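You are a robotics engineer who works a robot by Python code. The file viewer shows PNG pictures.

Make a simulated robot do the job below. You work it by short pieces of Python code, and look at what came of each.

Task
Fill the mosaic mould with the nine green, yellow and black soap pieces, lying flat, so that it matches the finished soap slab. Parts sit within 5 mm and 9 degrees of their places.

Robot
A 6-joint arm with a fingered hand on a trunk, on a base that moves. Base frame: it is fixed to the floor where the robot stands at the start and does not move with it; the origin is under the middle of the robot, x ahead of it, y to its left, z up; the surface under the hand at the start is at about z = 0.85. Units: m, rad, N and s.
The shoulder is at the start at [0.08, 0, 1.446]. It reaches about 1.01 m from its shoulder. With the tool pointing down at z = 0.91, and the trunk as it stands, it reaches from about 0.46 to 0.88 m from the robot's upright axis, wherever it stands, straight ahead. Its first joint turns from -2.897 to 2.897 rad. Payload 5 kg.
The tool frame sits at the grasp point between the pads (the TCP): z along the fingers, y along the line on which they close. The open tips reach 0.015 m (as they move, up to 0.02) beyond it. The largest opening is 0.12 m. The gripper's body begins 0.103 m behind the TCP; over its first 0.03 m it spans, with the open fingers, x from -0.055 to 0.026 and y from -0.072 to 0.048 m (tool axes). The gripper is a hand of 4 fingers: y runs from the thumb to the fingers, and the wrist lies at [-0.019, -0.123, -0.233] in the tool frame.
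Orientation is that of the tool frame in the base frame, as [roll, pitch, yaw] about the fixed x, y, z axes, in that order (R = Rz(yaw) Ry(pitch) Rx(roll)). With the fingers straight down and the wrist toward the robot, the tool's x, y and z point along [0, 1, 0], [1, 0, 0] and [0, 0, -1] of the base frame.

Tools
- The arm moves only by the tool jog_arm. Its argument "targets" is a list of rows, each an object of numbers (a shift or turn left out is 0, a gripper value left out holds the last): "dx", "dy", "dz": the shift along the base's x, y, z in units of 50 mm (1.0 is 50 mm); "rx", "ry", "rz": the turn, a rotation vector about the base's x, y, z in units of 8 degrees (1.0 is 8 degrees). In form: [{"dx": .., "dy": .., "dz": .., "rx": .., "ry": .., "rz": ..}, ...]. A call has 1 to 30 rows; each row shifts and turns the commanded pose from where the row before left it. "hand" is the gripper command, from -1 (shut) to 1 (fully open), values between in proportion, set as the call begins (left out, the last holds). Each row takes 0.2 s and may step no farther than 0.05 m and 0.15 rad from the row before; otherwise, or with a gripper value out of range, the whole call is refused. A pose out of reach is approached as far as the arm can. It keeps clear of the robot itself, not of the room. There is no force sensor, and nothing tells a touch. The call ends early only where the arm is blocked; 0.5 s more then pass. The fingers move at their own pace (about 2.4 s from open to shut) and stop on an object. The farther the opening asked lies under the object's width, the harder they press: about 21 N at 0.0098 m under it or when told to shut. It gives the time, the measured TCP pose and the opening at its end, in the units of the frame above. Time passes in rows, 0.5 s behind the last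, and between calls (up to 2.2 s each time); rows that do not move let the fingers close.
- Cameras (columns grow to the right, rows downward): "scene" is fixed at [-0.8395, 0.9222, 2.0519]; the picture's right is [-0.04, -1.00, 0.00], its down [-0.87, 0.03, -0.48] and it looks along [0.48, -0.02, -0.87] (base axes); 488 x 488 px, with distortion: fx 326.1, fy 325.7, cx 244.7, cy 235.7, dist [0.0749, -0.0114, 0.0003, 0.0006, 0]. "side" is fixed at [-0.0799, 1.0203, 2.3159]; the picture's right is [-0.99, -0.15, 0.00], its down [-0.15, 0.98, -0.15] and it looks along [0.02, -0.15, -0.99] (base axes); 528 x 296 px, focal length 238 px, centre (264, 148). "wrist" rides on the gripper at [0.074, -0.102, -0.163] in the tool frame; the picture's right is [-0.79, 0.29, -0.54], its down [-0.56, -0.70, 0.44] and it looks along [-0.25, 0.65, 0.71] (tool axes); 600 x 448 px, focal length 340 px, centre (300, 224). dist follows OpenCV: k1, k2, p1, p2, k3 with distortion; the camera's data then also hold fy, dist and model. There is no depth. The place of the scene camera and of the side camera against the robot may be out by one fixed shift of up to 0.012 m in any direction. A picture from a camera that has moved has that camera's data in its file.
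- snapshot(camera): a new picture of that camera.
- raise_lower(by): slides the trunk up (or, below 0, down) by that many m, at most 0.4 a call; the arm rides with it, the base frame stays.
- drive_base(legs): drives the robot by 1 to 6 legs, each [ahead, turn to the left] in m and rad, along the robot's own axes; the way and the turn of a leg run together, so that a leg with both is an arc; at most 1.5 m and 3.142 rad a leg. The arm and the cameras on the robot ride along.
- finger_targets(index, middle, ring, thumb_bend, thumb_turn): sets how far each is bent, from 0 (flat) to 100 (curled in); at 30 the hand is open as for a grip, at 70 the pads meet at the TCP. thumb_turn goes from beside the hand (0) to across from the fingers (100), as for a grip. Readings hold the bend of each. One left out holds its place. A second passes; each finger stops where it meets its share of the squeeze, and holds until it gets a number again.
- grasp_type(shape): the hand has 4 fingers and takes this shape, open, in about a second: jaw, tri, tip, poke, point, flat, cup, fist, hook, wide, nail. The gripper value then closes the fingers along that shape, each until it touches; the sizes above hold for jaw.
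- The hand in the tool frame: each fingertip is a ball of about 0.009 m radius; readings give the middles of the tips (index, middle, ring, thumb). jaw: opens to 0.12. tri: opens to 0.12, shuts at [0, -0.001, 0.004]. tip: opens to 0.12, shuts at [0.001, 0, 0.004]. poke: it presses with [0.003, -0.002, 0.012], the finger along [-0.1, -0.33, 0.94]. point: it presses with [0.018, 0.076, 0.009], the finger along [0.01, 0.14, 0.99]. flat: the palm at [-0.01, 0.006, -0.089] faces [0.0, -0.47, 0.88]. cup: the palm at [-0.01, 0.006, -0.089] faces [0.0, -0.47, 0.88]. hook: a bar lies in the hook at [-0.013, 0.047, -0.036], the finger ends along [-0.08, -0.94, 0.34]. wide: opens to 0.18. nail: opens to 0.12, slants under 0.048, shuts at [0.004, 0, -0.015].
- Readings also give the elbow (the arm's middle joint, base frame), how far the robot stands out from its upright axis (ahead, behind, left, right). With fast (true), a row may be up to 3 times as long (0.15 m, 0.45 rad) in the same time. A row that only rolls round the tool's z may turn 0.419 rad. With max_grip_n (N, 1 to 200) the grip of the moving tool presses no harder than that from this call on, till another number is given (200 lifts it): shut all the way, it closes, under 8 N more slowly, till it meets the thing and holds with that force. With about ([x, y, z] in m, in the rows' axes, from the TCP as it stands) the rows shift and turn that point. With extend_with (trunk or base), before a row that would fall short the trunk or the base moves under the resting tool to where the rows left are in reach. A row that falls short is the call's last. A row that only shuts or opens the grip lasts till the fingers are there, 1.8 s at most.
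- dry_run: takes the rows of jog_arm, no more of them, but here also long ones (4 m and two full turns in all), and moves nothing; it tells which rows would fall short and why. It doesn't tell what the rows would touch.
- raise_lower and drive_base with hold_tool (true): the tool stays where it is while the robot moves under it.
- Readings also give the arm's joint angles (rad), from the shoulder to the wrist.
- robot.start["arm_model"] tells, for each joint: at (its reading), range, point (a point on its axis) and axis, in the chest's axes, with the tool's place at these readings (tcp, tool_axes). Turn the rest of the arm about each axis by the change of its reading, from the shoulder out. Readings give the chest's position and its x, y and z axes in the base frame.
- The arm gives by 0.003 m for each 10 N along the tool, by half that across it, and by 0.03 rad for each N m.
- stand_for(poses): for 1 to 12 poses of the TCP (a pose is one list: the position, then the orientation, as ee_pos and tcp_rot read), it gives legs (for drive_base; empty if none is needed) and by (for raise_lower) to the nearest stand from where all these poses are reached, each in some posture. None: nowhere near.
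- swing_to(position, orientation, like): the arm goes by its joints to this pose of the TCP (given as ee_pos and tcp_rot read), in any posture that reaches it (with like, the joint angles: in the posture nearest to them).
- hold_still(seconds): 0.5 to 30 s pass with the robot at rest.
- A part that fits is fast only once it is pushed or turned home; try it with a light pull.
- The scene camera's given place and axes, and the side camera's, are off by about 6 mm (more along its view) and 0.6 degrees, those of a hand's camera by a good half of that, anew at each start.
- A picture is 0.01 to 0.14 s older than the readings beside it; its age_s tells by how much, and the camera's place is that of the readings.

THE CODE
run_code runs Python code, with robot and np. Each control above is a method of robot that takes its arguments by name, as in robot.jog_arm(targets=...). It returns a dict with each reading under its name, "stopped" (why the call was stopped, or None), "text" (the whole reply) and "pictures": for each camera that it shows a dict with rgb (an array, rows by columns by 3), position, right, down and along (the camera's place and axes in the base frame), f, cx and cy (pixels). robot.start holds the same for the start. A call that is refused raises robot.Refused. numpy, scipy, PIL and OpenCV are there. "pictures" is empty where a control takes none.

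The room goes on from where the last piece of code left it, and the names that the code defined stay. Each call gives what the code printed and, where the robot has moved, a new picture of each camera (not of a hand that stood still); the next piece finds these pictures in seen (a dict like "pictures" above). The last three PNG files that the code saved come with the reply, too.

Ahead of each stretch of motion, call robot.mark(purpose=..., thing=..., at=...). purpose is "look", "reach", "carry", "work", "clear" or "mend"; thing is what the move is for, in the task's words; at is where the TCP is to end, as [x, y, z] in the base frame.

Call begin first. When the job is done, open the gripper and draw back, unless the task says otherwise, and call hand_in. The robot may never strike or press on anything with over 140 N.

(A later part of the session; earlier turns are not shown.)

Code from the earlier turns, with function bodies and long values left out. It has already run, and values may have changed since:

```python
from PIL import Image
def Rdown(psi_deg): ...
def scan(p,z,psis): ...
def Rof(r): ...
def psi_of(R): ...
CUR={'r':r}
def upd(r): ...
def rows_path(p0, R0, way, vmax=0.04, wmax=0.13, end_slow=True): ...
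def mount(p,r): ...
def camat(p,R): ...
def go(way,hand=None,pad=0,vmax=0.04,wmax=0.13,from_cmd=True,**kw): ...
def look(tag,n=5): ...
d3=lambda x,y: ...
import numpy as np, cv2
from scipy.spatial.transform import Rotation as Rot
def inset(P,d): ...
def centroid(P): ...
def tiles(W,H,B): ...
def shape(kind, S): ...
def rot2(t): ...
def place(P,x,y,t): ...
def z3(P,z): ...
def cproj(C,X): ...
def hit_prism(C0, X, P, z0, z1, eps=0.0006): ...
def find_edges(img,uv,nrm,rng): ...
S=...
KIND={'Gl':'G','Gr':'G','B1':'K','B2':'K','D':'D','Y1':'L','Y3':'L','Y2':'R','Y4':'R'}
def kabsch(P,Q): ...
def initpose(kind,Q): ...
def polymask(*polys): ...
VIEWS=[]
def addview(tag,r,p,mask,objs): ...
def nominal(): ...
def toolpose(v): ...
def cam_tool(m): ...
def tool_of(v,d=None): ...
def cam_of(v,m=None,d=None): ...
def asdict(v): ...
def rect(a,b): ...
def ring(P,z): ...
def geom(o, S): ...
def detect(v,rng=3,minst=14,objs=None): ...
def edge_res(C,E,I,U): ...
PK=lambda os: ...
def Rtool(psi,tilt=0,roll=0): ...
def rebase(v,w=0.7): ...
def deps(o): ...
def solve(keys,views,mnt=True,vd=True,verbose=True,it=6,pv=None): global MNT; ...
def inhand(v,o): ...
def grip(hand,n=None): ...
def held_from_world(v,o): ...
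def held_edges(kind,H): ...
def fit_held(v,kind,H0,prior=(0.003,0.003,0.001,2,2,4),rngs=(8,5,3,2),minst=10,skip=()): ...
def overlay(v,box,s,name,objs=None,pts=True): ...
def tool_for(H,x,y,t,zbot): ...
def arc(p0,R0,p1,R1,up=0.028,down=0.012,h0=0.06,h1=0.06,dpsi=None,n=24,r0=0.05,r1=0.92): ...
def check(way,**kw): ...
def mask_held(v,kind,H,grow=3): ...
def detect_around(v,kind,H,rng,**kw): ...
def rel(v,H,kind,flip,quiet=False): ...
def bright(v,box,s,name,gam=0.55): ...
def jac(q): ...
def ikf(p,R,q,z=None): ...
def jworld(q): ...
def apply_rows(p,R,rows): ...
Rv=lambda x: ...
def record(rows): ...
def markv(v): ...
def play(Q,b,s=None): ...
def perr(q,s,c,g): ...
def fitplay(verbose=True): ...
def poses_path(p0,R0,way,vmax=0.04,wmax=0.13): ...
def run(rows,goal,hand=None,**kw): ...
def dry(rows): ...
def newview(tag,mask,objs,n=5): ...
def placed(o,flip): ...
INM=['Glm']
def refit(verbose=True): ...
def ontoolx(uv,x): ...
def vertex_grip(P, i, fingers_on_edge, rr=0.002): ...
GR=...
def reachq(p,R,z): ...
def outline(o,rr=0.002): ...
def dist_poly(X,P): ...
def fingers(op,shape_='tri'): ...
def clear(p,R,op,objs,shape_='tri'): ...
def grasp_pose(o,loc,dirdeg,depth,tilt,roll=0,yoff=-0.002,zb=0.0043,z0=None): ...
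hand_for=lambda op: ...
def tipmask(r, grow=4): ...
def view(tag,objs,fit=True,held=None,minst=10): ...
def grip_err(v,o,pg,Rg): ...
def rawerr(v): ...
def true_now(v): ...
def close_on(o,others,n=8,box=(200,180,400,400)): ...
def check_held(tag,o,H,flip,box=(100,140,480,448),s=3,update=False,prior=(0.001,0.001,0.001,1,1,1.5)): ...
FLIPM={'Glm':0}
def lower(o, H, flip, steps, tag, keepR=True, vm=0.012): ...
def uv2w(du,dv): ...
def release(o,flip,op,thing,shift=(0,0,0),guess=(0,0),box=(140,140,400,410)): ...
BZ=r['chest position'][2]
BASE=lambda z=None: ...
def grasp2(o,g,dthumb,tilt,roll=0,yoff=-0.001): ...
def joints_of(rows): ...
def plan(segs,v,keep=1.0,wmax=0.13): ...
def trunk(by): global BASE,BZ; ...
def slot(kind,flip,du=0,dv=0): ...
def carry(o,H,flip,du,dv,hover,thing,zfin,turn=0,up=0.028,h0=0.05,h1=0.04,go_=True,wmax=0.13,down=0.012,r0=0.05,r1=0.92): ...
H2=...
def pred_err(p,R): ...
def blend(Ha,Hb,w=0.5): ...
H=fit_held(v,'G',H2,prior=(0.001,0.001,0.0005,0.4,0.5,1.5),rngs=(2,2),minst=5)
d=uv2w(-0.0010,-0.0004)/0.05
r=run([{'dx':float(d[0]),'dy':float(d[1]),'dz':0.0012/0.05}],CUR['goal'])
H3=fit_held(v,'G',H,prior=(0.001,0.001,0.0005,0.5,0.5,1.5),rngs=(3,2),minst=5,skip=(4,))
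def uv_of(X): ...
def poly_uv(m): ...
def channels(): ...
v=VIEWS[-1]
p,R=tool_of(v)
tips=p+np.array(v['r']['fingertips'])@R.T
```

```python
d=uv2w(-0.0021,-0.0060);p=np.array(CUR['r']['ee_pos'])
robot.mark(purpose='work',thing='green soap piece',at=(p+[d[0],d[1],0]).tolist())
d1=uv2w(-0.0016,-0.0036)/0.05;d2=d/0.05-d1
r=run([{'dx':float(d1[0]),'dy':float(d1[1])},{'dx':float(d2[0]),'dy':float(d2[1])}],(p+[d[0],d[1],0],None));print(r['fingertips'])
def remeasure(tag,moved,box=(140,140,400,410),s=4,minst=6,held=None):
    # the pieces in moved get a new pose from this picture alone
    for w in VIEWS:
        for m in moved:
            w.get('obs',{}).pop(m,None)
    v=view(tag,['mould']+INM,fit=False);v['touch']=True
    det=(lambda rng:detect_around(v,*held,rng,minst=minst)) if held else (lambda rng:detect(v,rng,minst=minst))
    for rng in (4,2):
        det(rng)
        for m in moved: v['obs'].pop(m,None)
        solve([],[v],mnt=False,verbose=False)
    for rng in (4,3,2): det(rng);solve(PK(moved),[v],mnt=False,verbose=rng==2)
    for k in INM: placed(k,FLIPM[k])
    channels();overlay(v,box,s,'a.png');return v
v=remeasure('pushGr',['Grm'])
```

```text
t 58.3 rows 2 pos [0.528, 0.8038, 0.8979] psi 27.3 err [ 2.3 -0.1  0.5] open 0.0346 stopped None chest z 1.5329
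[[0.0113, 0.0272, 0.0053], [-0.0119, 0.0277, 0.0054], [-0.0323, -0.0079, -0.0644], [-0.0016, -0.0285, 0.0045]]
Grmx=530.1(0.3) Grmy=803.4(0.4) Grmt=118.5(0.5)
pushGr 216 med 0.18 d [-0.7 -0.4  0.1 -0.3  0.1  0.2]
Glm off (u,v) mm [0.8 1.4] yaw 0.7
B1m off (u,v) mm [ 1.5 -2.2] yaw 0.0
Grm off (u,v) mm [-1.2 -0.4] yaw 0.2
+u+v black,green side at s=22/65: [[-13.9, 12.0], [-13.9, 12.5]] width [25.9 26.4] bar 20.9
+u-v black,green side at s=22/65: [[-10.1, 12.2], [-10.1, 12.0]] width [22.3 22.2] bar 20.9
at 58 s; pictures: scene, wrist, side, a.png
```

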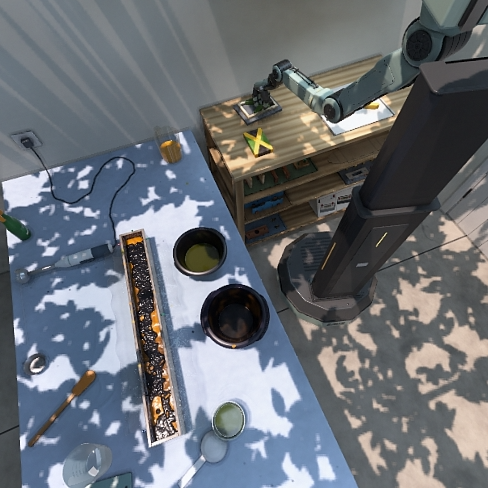

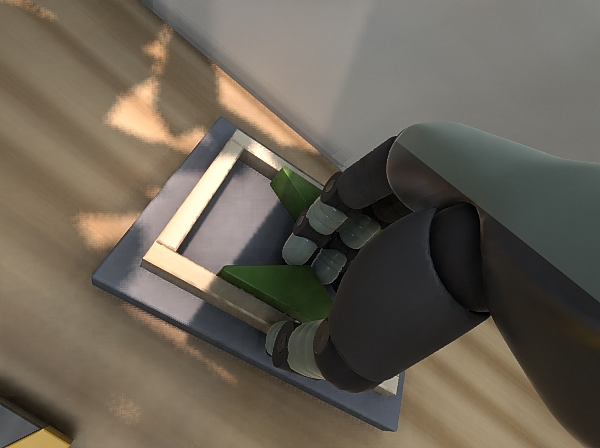

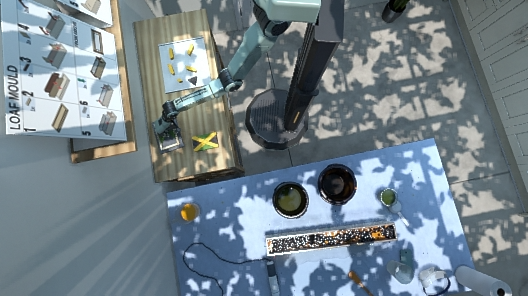

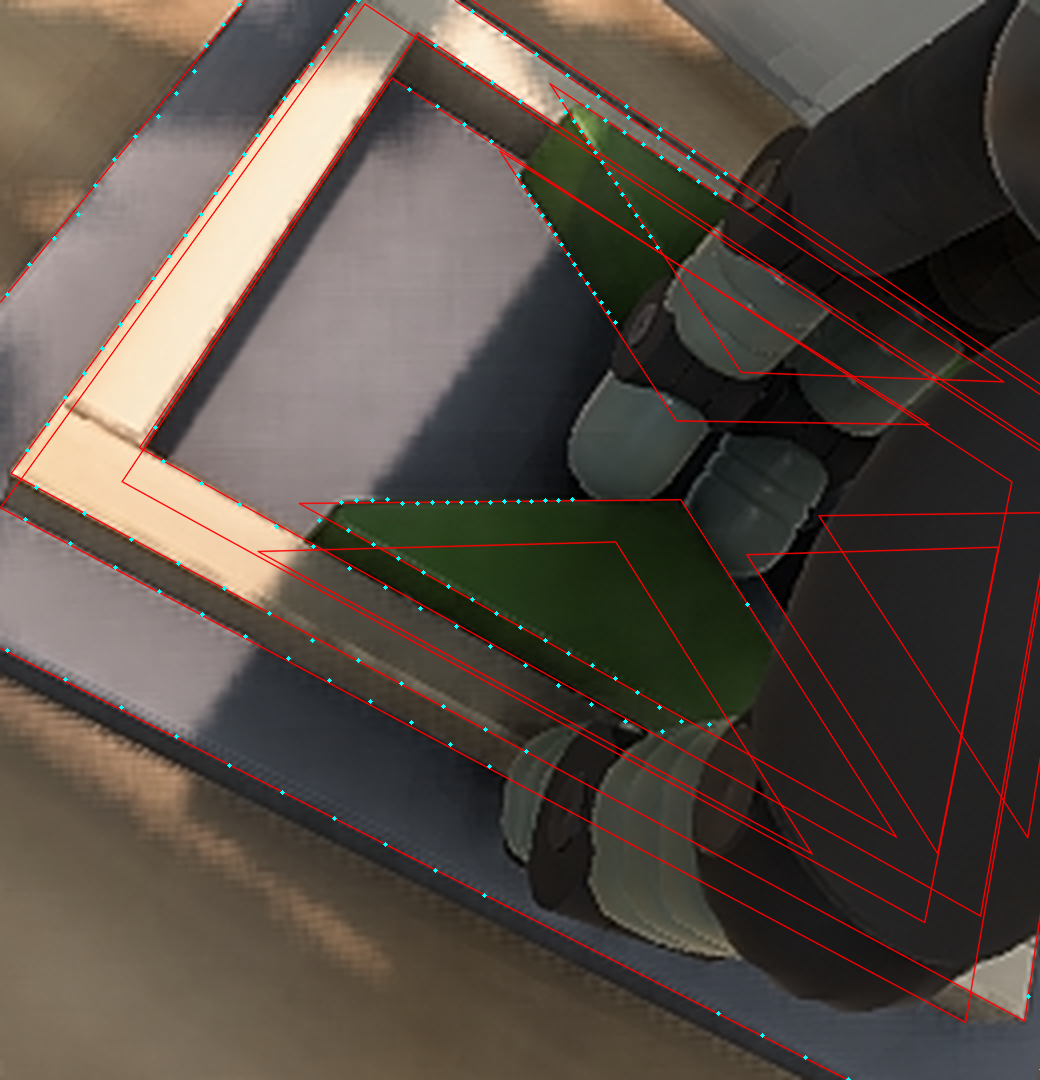

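```python
def reach(o,pg,Rg,op,thing,hover=0.0,up=0.022,h0=0.04,h1=0.04,first=None,wmax=0.14,go_=True):
    v=VIEWS[-1];p0,R0_,_=true_now(v);dpsi=psi_of(Rg)-psi_of(R0_)
    pa=p0+(first if first is not None else 0)
    way=([(pa,R0_)] if first is not None else [])+arc(pa,R0_,pg+[0,0,max(hover,0.022)],Rg,up=up,down=0.003,h0=h0,h1=h1,dpsi=dpsi,n=36,r1=0.95)
    segs=[(way,0.04)]+([([(pg,Rg)],0.022)] if hover==0 else [])
    rows,goal=plan(segs,v,keep=0,wmax=wmax)
    J=joints_of(rows);print('turn %.0f'%dpsi,'elbow min %.2f wrist min %.3f'%(J[:,2].min(),J[:,4].min()))
    if dry(rows) and go_:
        robot.mark(purpose='reach',thing=thing,at=pg.tolist())
        return run(rows,goal,hand=hand_for(op))
def depths(v):
    p,R=tool_of(v);print('tip middles under the top',np.round((S['ztray']+S['T']-(p+np.array(v['r']['fingertips'])@R.T)[:,2])*1000,1))
GR['B2']=vertex_grip(shape('K',S)[0],1,False)
gB2=lambda:grasp2('B2',GR['B2'],0.0042,-1.5,6,yoff=0.0)
pg,Rg=gB2();print(pg,psi_of(Rg),clear(pg,Rg,0.054,['B2','Y3','D']))
r=reach('B2',pg,Rg,0.054,'black soap piece',hover=0.024,first=np.r_[uv2w(0.0005,0.002),0.006],up=0.018,h0=0.03,h1=0.02)
if r:
    v=view('hoverB2',['B2','Y4','Y3','Y1','Y2','D']);refit(False);pg,Rg=gB2();print(np.round((tool_of(v)[0]-pg)*1000,1),np.round(rawerr(v)*1000,1),r['joint angles'])
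    overlay(v,(100,140,520,448),3,'a.png')
```

```text
[0.4684 0.4488 0.8818] -115.93533071247298 {'thumb-B2': 6.2, 'index-B2': 2.4, 'index-Y3': 10.2, 'middle-B2': 3.0}
turn -143 elbow min 1.13 wrist min -1.957
20 rows ok
t 62.7 rows 20 pos [0.4672, 0.4491, 0.9083] psi -115.8 err [-1.2  0.3  2.5] open 0.0517 stopped None chest z 1.5329

hoverB2 403 med 0.20 d [-0.4 -0.7 -0.2 -0.8  1.6 -0.6]
[-0.8  0.6 26.7] [-0.9 -0.1  5.1  1.9  1.5  2.4] [-0.23, 0.377, 0.0, 1.21, -0.579, -1.96, 2.241]
at 63 s; pictures: scene, wrist, side, a.png
```

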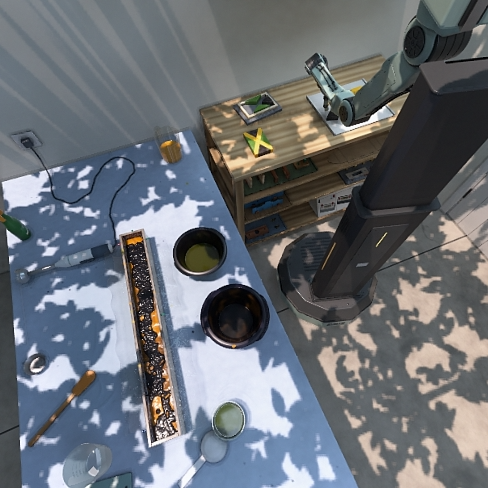

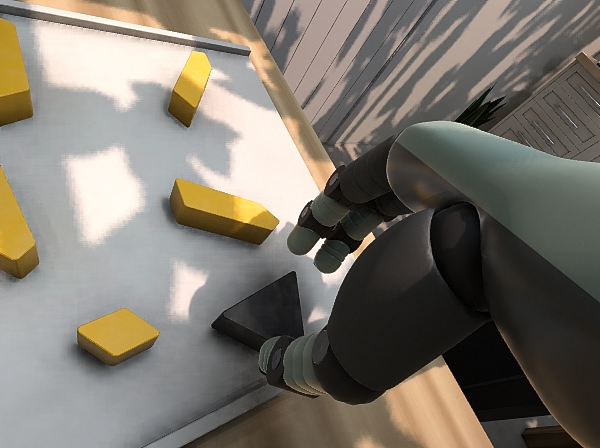

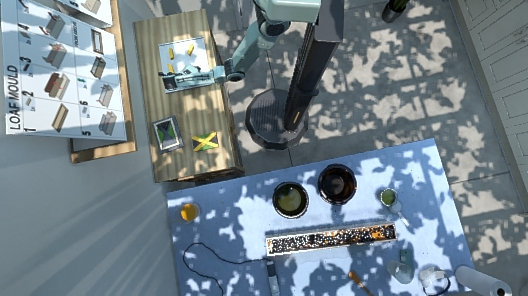

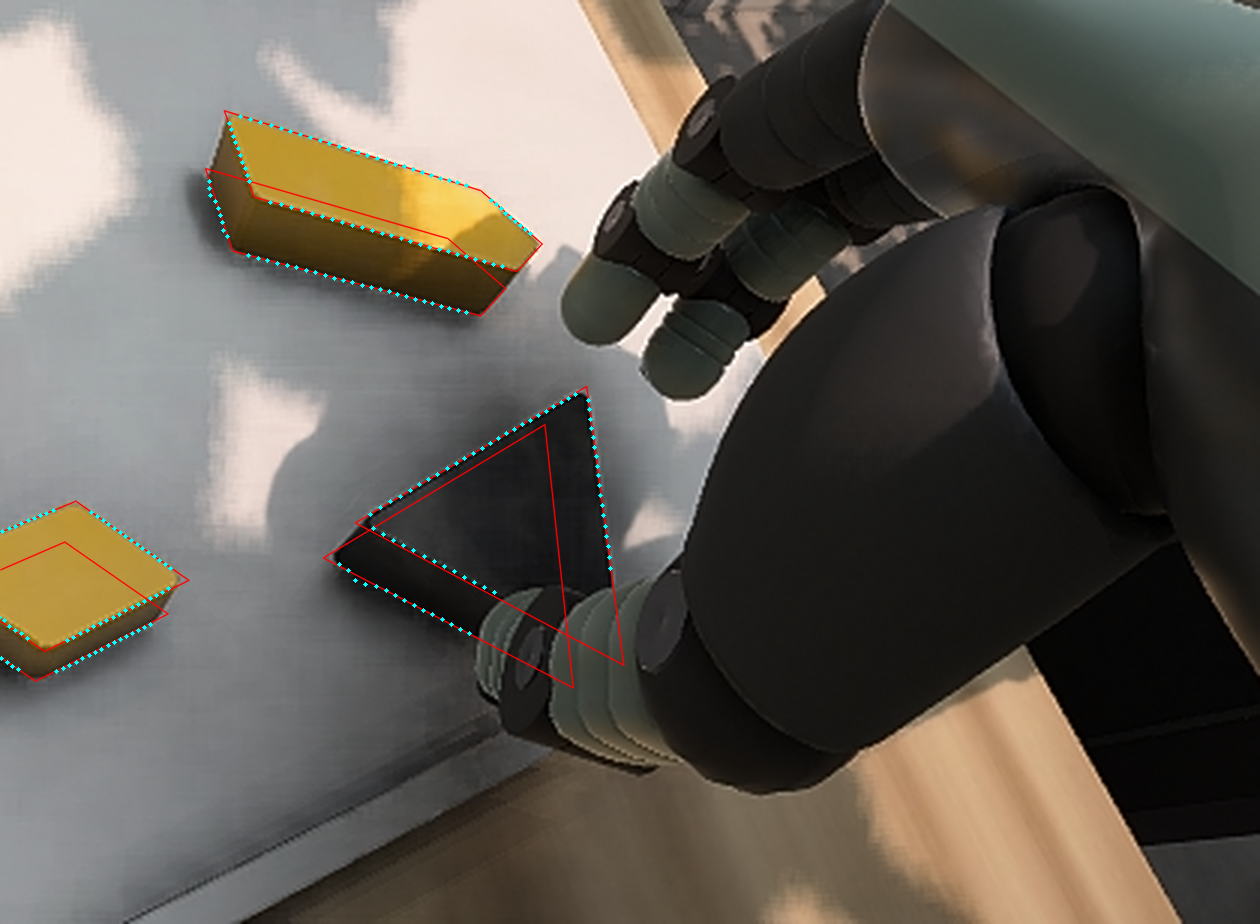

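```python
v=VIEWS[-1]
pg,Rg=grasp2('B2',GR['B2'],0.0040,-1.5,6,yoff=-0.0012)
rows,goal=plan([([(pg+[0,0,0.016],Rg)],0.02),([(pg,Rg)],0.02)],v)
r=run(rows,goal);print(r['fingertips'])
v=view('atB2',['B2','Y4','Y3','Y1','Y2','D']);grip_err(v,'B2',pg,Rg);depths(v)
overlay(v,(180,200,380,420),4,'a.png')
```

```text
t 63.6 rows 2 pos [0.4679, 0.4482, 0.8821] psi -116.2 err [0.  0.5 0.2] open 0.0517 stopped None chest z 1.5329
[[0.0111, 0.036, 0.0051], [-0.0114, 0.036, 0.005], [-0.0323, -0.0079, -0.0644], [0.0001, -0.0372, 0.0041]]

atB2 379 med 0.12 d [ 0.3  0.3 -0.3 -0.7 -0.4 -0.8]
tool off the planned pose (tool axes) mm [ 0.2 -0.8  0.5] deg [-0.  -0.2  0.3]
tip middles under the top [  3.7   5.9 -59.8   5.8]
at 64 s; pictures: scene, wrist, side, a.png
```

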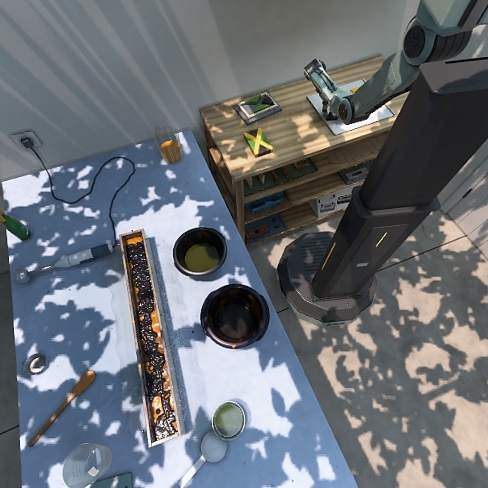

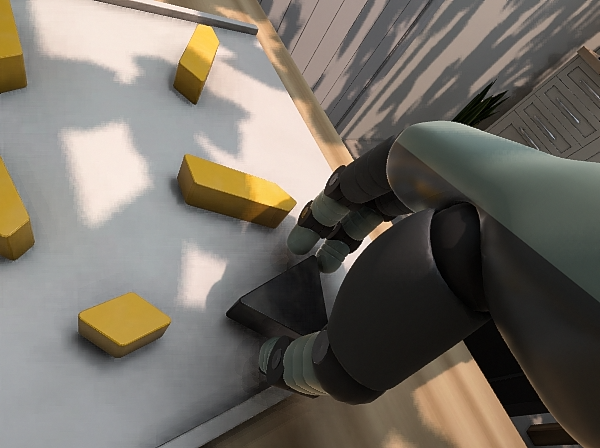

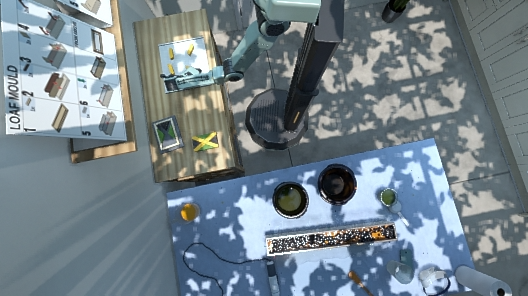

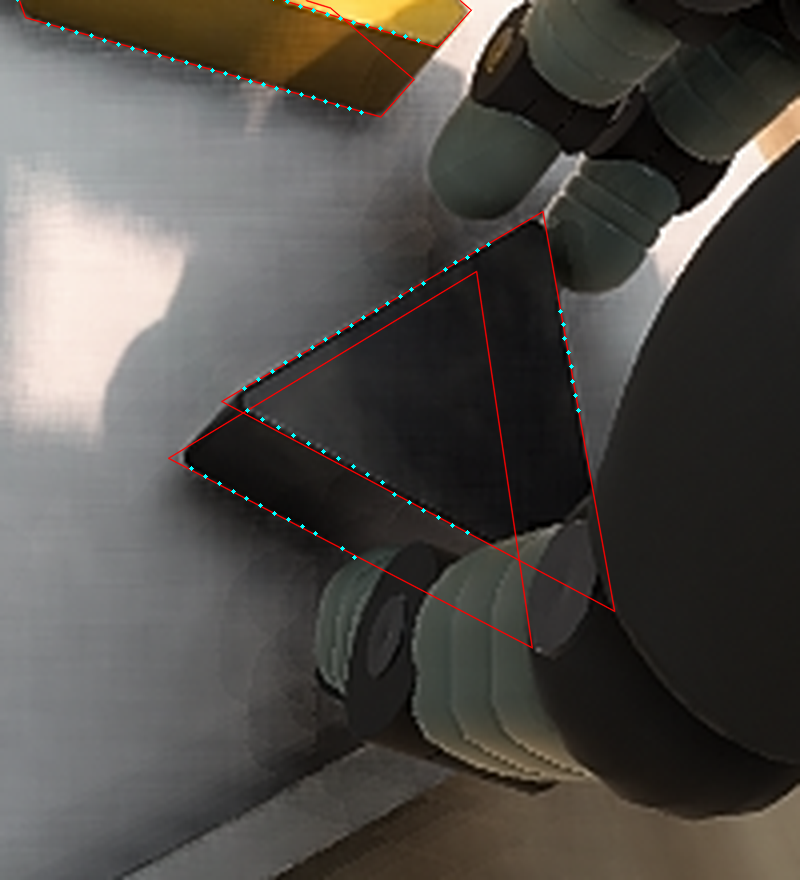

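```python
def close_on(o,others,n=8,box=(200,180,400,400)):
    vp=VIEWS[-1];r=grip(-1,n)
    v=view('grip'+o,others,fit=False);v['tp']=vp['tp'];v['d']=vp['d'].copy();v['touch']=True
    for rng in (3,2): detect(v,rng)
    if v['obs']: solve([],[v],mnt=False,verbose=False)
    H=fit_held(v,KIND[o.rstrip('mn')],held_from_world(v,o),prior=(0.003,0.003,0.0004,0.5,0.5,4),rngs=(7,5,3,2),minst=5)
    overlay(v,box,5,'a.png');return H
H=close_on('B2',['Y4','Y3','Y1','Y2','D']);Hg=H
r=carry('B2',H,1,0.001,0.0008,0.026,'black soap piece',0.006,up=0.026,h0=0.02,h1=0.035,wmax=0.14,r0=0.0,go_=False)
```

```text
t 64.7 pos [0.4677, 0.4481, 0.8824] open 0.0388 bend [57.0, 60.0, 95.0, 55.0, 100.0] tips [[0.0118, 0.0279, 0.0039], [-0.0122, 0.0239, 0.0045], [-0.0323, -0.0079, -0.0644], [0.0001, -0.0336, 0.0045]] stopped None
held: change mm [-0.5  1.  -0.1] deg [0.5 0.1 0.7] sd [0.2 0.3 0.4 0.4 0.5 0.5] in tool [ 2.3 -5.6 -0.4] edges [ 5 21 17  0  0 13] med 0.25
turn 175 elbow min 0.70 wrist min -1.938
25 rows ok
at 65 s; pictures: scene, wrist, side, a.png
```

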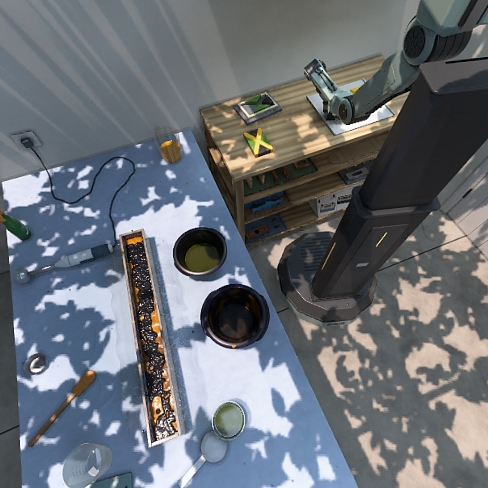

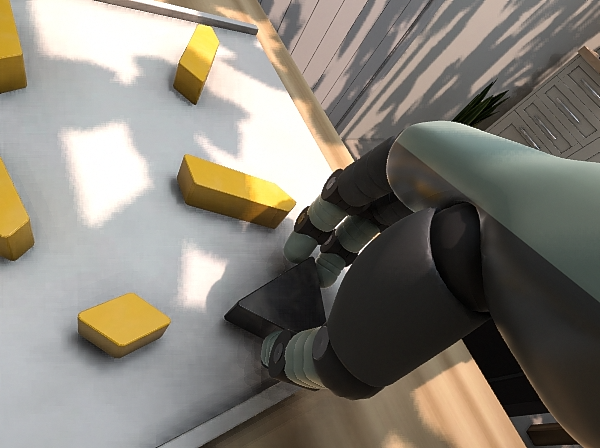

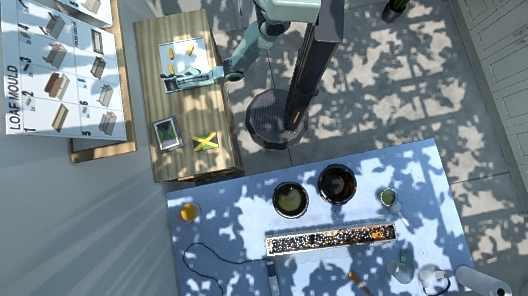

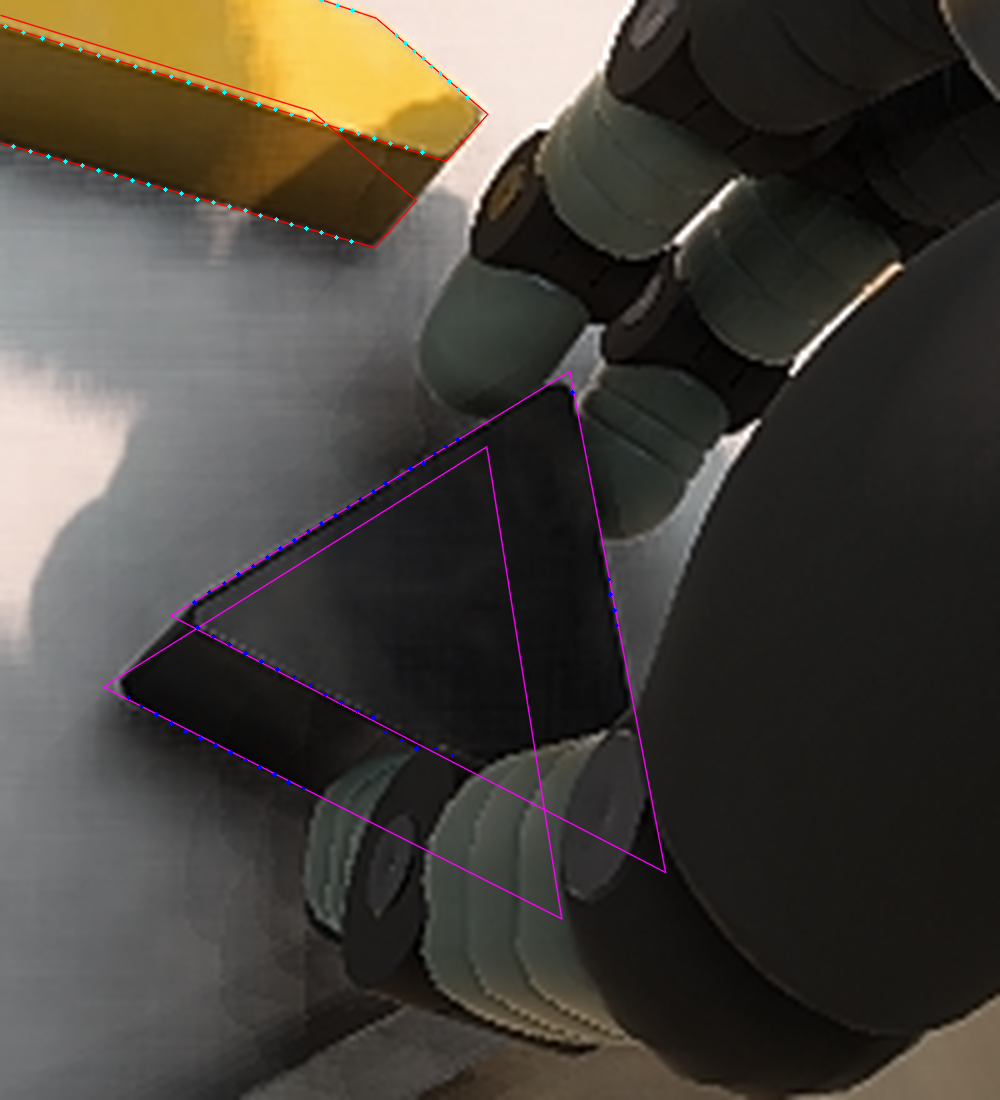

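```python
v=VIEWS[-1];p0,R0_,_=true_now(v)
pp,Rp=tool_for(H,*slot('K',1,-0.0015,0.0008),S['zfl']+0.006)
robot.mark(purpose='carry',thing='black soap piece',at=pp.tolist())
rows,goal=plan([([(p0+[0,0,0.028],R0_)],0.02)],v)
r=run(rows,goal);print(r['fingertips'])
v=view('liftB2',['Y4','Y3','Y1','Y2','D'],held=('K',H))
H2=fit_held(v,'K',H,prior=(0.002,0.002,0.002,3,3,3),rngs=(5,3,2),minst=5)
overlay(v,(200,180,400,400),5,'a.png')
```

```text
t 65.8 rows 3 pos [0.4703, 0.4493, 0.9086] psi -116.2 err [ 2.   1.1 -1. ] open 0.0328 stopped None chest z 1.5329
[[0.0128, 0.0278, 0.0053], [-0.0114, 0.0157, 0.0048], [-0.0326, -0.0081, -0.0694], [0.0003, -0.0325, 0.0036]]

liftB2 337 med 0.10 d [-0.5  0.1 -0.1 -0.3  0.4 -0.2]
held: change mm [ 1.4  1.1 -1.2] deg [ 3.  -1.8  2.6] sd [0.2 0.7 1.2 0.8 1.3 0.5] in tool [ 3.9 -5.9  1. ] edges [ 8 21 13  0  0 14] med 0.07
at 66 s; pictures: scene, wrist, side, a.png
```

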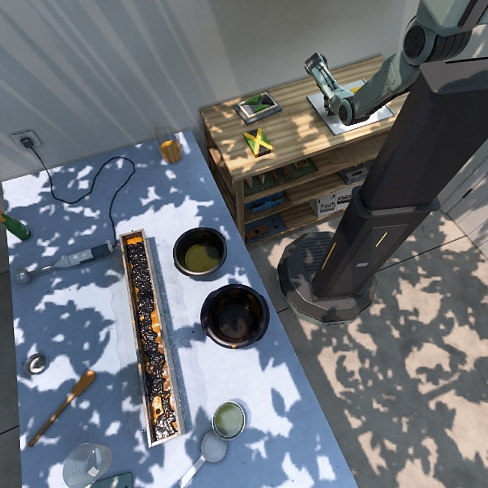

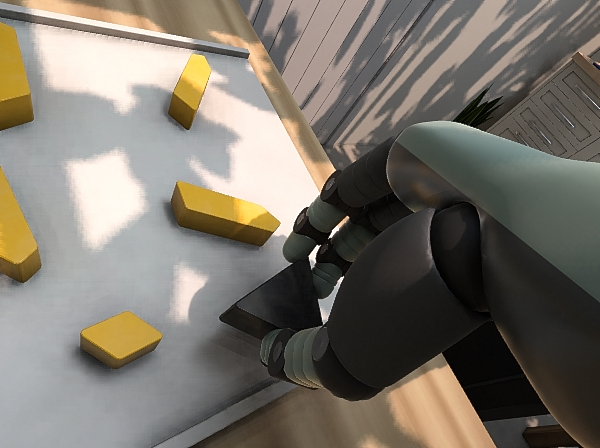

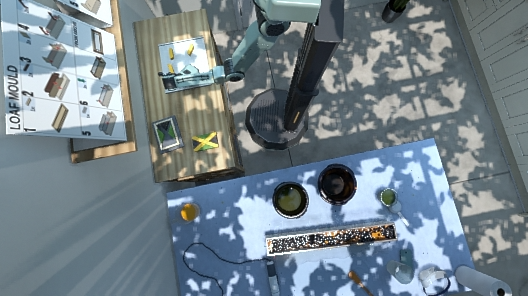

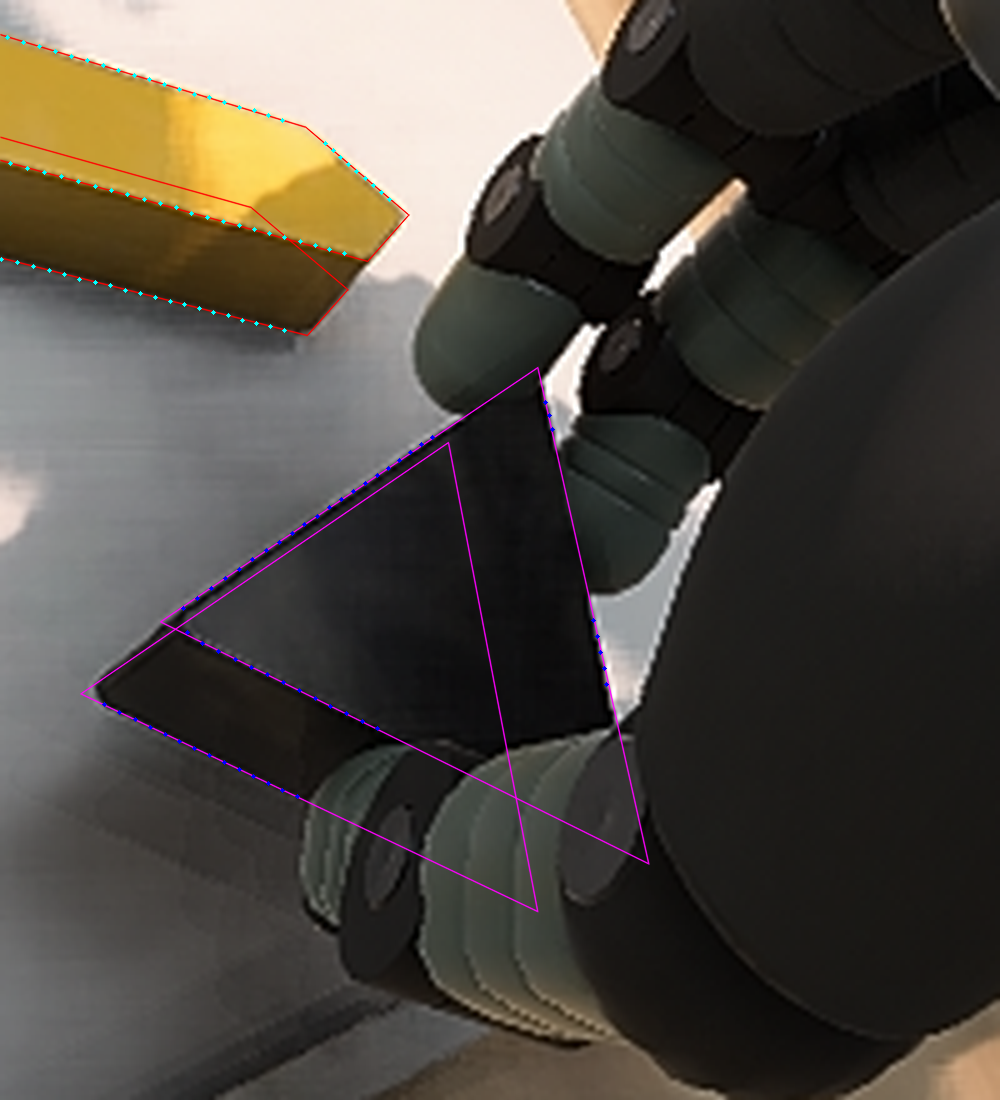

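```python
rs=robot.snapshot(camera='wrist');print({k:rs[k] for k in rs if k!='pictures'})
pn=rs['pictures']['wrist']
a_=pn['rgb'][200:400,200:400].astype(float);b_=VIEWS[-1]['p']['rgb'][200:400,200:400].astype(float)
print(np.abs(a_-b_).mean(),CUR['r']['bend'])
im=np.concatenate([255*(b_/255)**0.5,255*(a_/255)**0.5],1).astype(np.uint8)
Image.fromarray(im).resize((1600,800),Image.LANCZOS).save('a.png')
```

```text
{'stopped': None, 'text': 'taken', 'taken': ''}
5.03135 [57.0, 65.0, 97.0, 55.0, 100.0]
at 66 s; pictures: a.png
```

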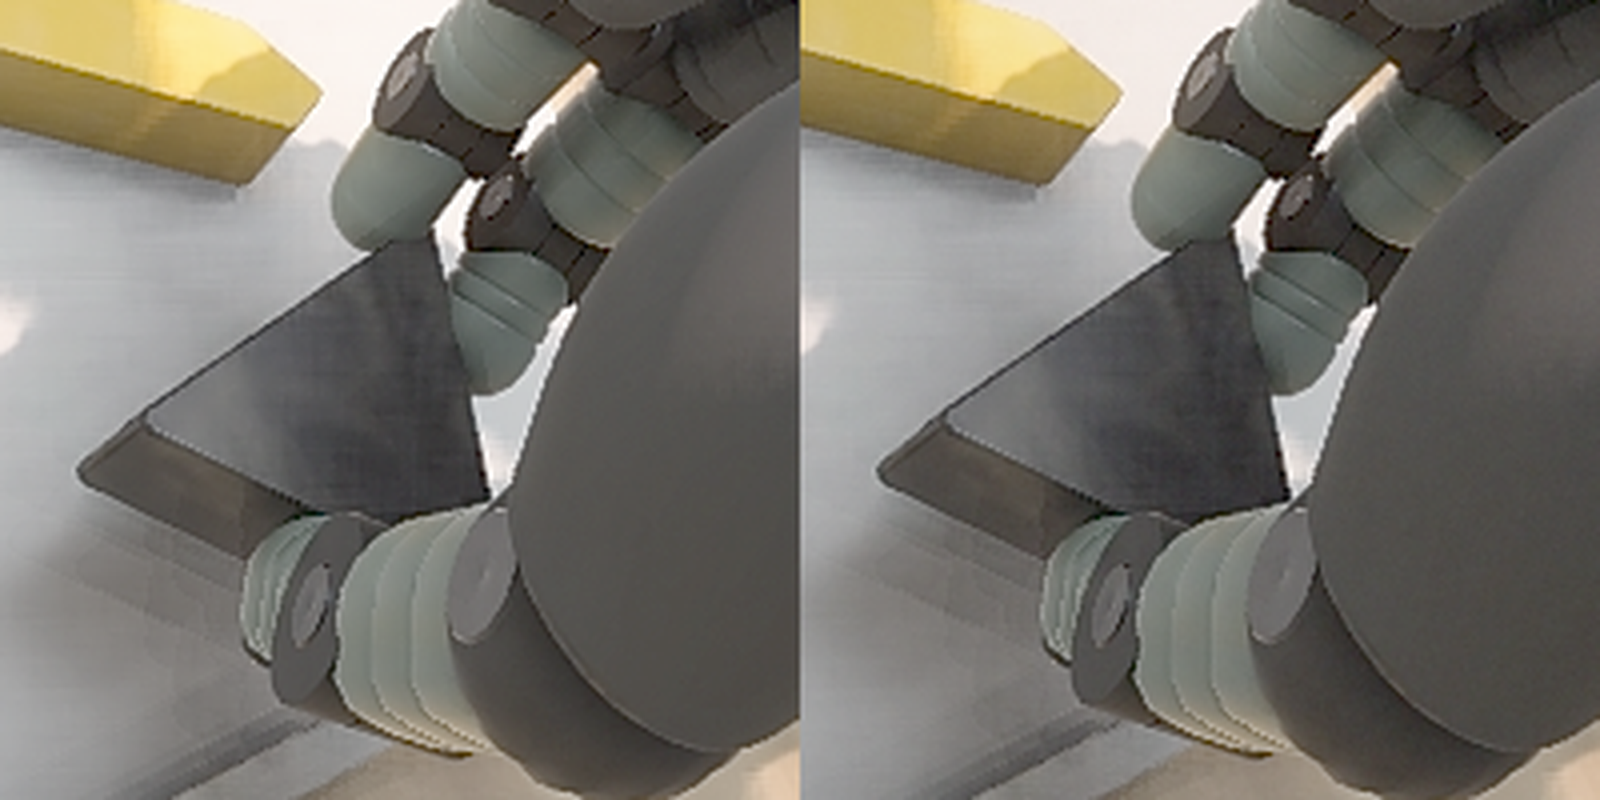

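```python
r=upd(robot.finger_targets(index=60,middle=66,thumb_bend=58));print(r['time_s'],r['bend'],r['fingertips'],r['opening'])
v=view('liftB2b',['Y4','Y3','Y1','Y2','D'],held=('K',H2))
H3=fit_held(v,'K',H2,prior=(0.002,0.002,0.002,3,3,3),rngs=(5,3,2),minst=5)
overlay(v,(200,180,400,400),5,'a.png')
```

```text
66.7 [55.0, 63.0, 98.0, 57.0, 100.0] [[0.0112, 0.0308, 0.0053], [-0.013, 0.0183, 0.006], [-0.0326, -0.0074, -0.0715], [-0.0003, -0.0304, 0.0041]] 0.0471

liftB2b 335 med 0.09 d [-0.5  0.1 -0.1 -0.5  0.4 -0.3]
held: change mm [ 0.4 -2.1  0.3] deg [ 1.2 -1.5 -0.1] sd [0.1 0.8 1.1 0.7 1.2 0.5] in tool [ 3.3 -3.8  0.9] edges [ 8 21 15  0  0 15] med 0.07
at 67 s; pictures: scene, wrist, side, a.png
```

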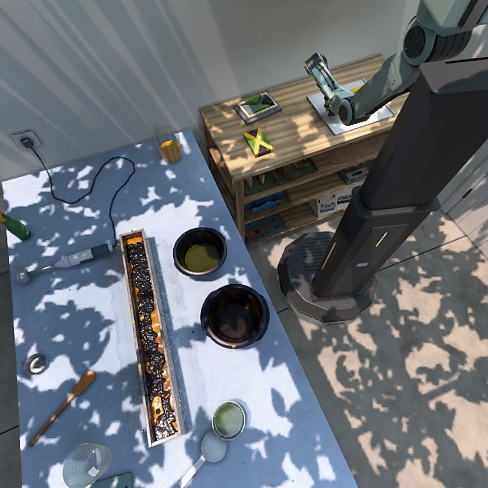

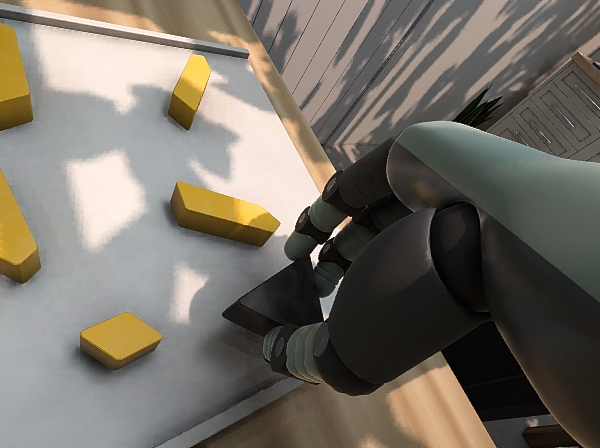

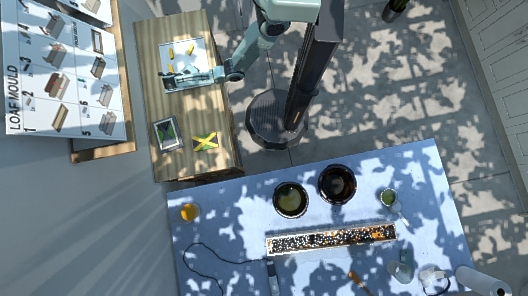

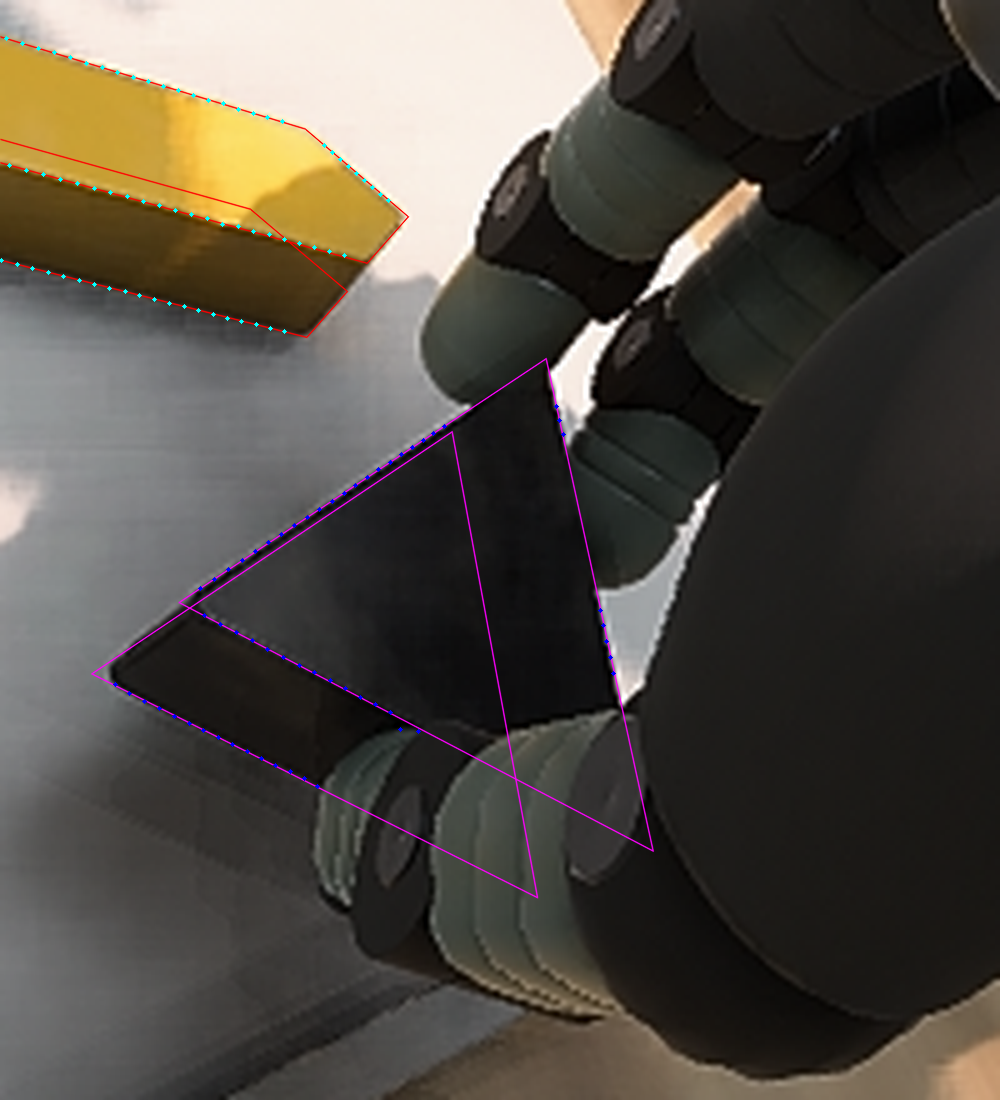

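```python
def hdepths(H,r): return np.round(-((np.array(r['fingertips'])-H[0])@H[1])[:,2]*1000,1)
print(hdepths(H3,CUR['r']))
v=VIEWS[-1];p0,R0_,_=true_now(v)
pp,Rp=tool_for(H3,*slot('K',1,0.001,0.0008),S['zfl']+0.026);dps=psi_of(Rp)-psi_of(R0_);print(dps,Rot.from_matrix(Rdown(psi_of(Rp)).T@Rp).as_euler('xyz',degrees=True))
Rm=Rot.from_euler('z',75-dps,degrees=True).as_matrix()@Rp
rows,goal=plan([([(p0+[0.012,0.018,0.003],Rm)],0.04)],v,keep=0.3,wmax=0.145)
J=joints_of(rows);print(J[:,4].min())
if dry(rows):
    r=run(rows,goal);print(r['fingertips'],r['bend'])
    v=view('turnB2',['Y4','Y3','Y1','Y2','D'],held=('K',H3))
    H4=fit_held(v,'K',H3,prior=(0.002,0.002,0.002,3,3,3),rngs=(5,3,2),minst=5);print(hdepths(H4,r))
    overlay(v,(200,180,400,400),5,'a.png')
```

```text
[  1.8   3.8 -71.4   5.2]
172.73204034398117 [-4.1296  0.8105 -0.0585]
-1.926458604221071
11 rows ok
t 69.4 rows 11 pos [0.4812, 0.4668, 0.9134] psi -41.1 err [0.2 0.4 1.8] open 0.0471 stopped None chest z 1.5329
[[0.0112, 0.0308, 0.0053], [-0.013, 0.0183, 0.006], [-0.0326, -0.0074, -0.0715], [0.0003, -0.0303, 0.0033]] [55.0, 63.0, 98.0, 57.0, 100.0]

turnB2 150 med 0.11 d [-0.1  0.  -0.2  0.1  0.2  0.1]
held: change mm [ 0.1 -0.3 -0.7] deg [-1.1 -0.1  0.1] sd [0.1 0.8 1.1 0.7 1.3 0.5] in tool [ 3.2 -3.6  1.5] edges [ 8 21 14  0  0 14] med 0.10
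[  1.7   3.6 -71.9   3.3]
at 69 s; pictures: scene, wrist, side, a.png
```

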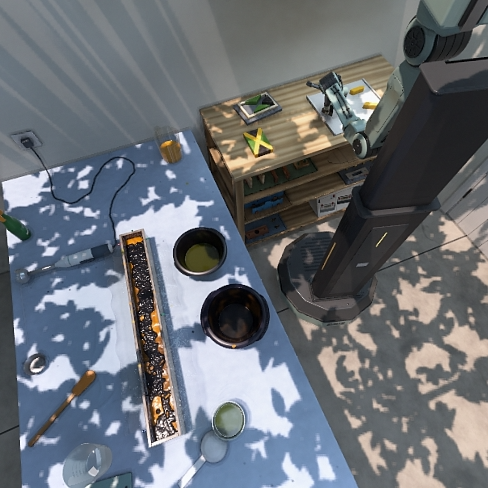

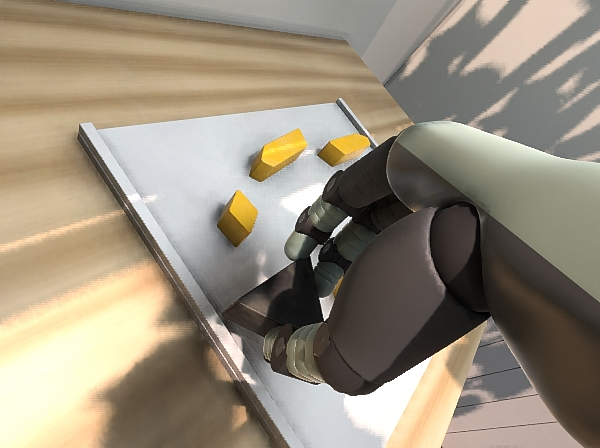

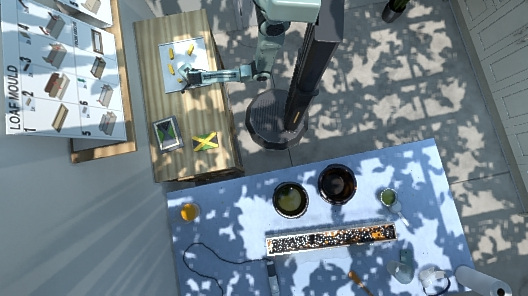

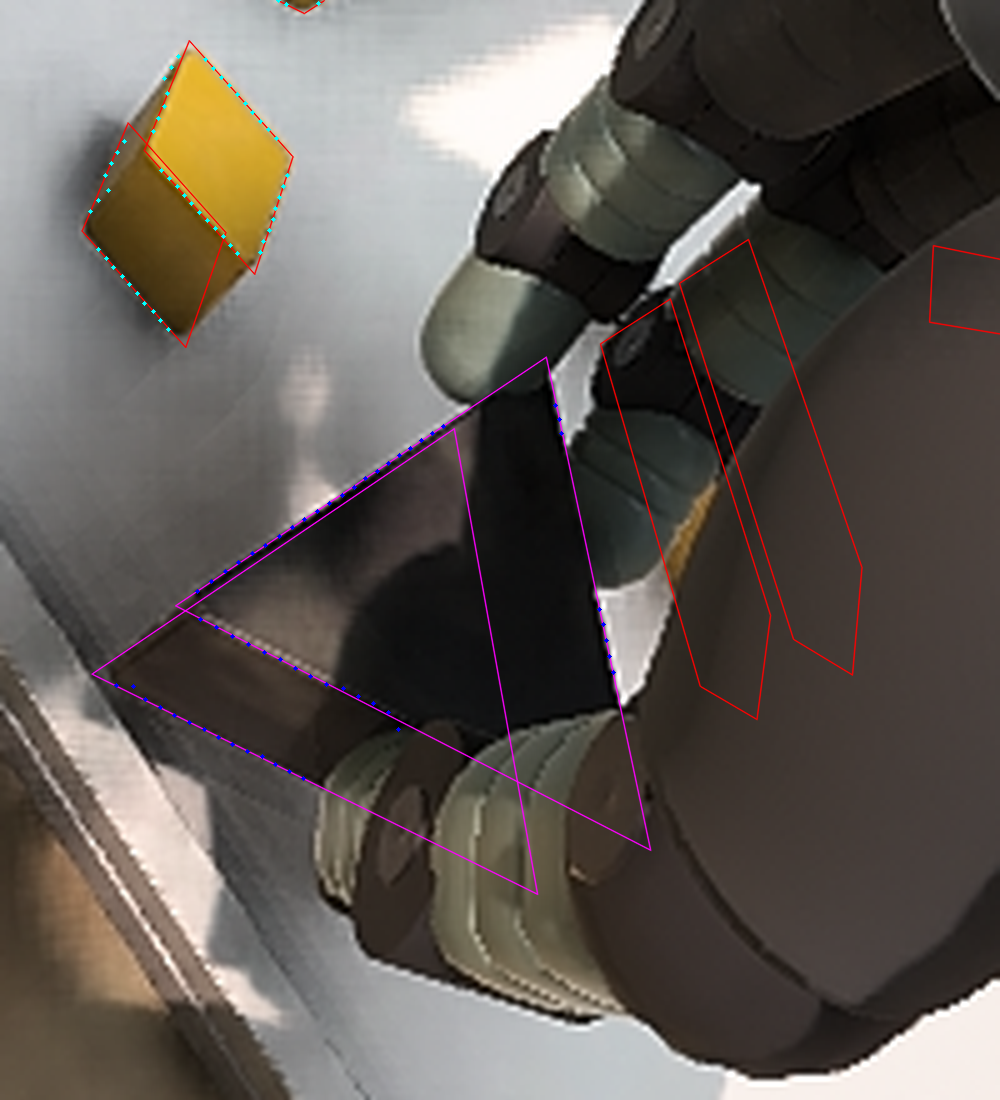

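```python
H=blend(H3,H4);Hg=H
r=carry('B2',H,1,0.0012,0.0007,0.026,'black soap piece',0.004,up=0,h0=0.04,h1=0.035,wmax=0.14,r0=0.0)
if r:
    print(r['fingertips'])
    H2=check_held('overLeft','B2',Hg,1)
```

```text
turn 98 elbow min 0.85 wrist min -1.281
14 rows ok
t 72.6 rows 14 pos [0.5403, 0.8683, 0.9202] psi 56.3 err [-0.5 -1.   1.6] open 0.0468 stopped None chest z 1.5332
[[0.0112, 0.0308, 0.0053], [-0.013, 0.0183, 0.006], [-0.0326, -0.0074, -0.0715], [0.0003, -0.0303, 0.0033]]

overLeft 180 med 0.51 d [ 0.3  0.5  0.1  0.2 -0.3 -0. ]
held: change mm [0.7 0.6 0.4] deg [-0.3  0.8 -1. ] sd [0.2 0.5 0.7 0.5 0.7 0.5] in tool [ 4.2 -3.9  0.8] edges [ 9 19 15  0  0 15] med 0.21
as gripped:
piece off its place (u,v) foot [ 2.1 -0.3] top [ 2.  -0.3] yaw -0.1 foot over floor 27.7 tip middles over floor [ 48.9  47.1 122.6  47. ]
as seen now:
piece off its place (u,v) foot [ 1.7 -0.9] top [ 1.3 -1. ] yaw -1.1 foot over floor 28.1 tip middles over floor [ 48.9  47.1 122.6  47. ]
Glm off (u,v) mm [0.8 1.2] yaw 0.6
B1m off (u,v) mm [ 1.3 -2.4] yaw -0.1
Grm off (u,v) mm [-1.5  0.3] yaw 0.6
at 73 s; pictures: scene, wrist, side, a.png, b.png
```

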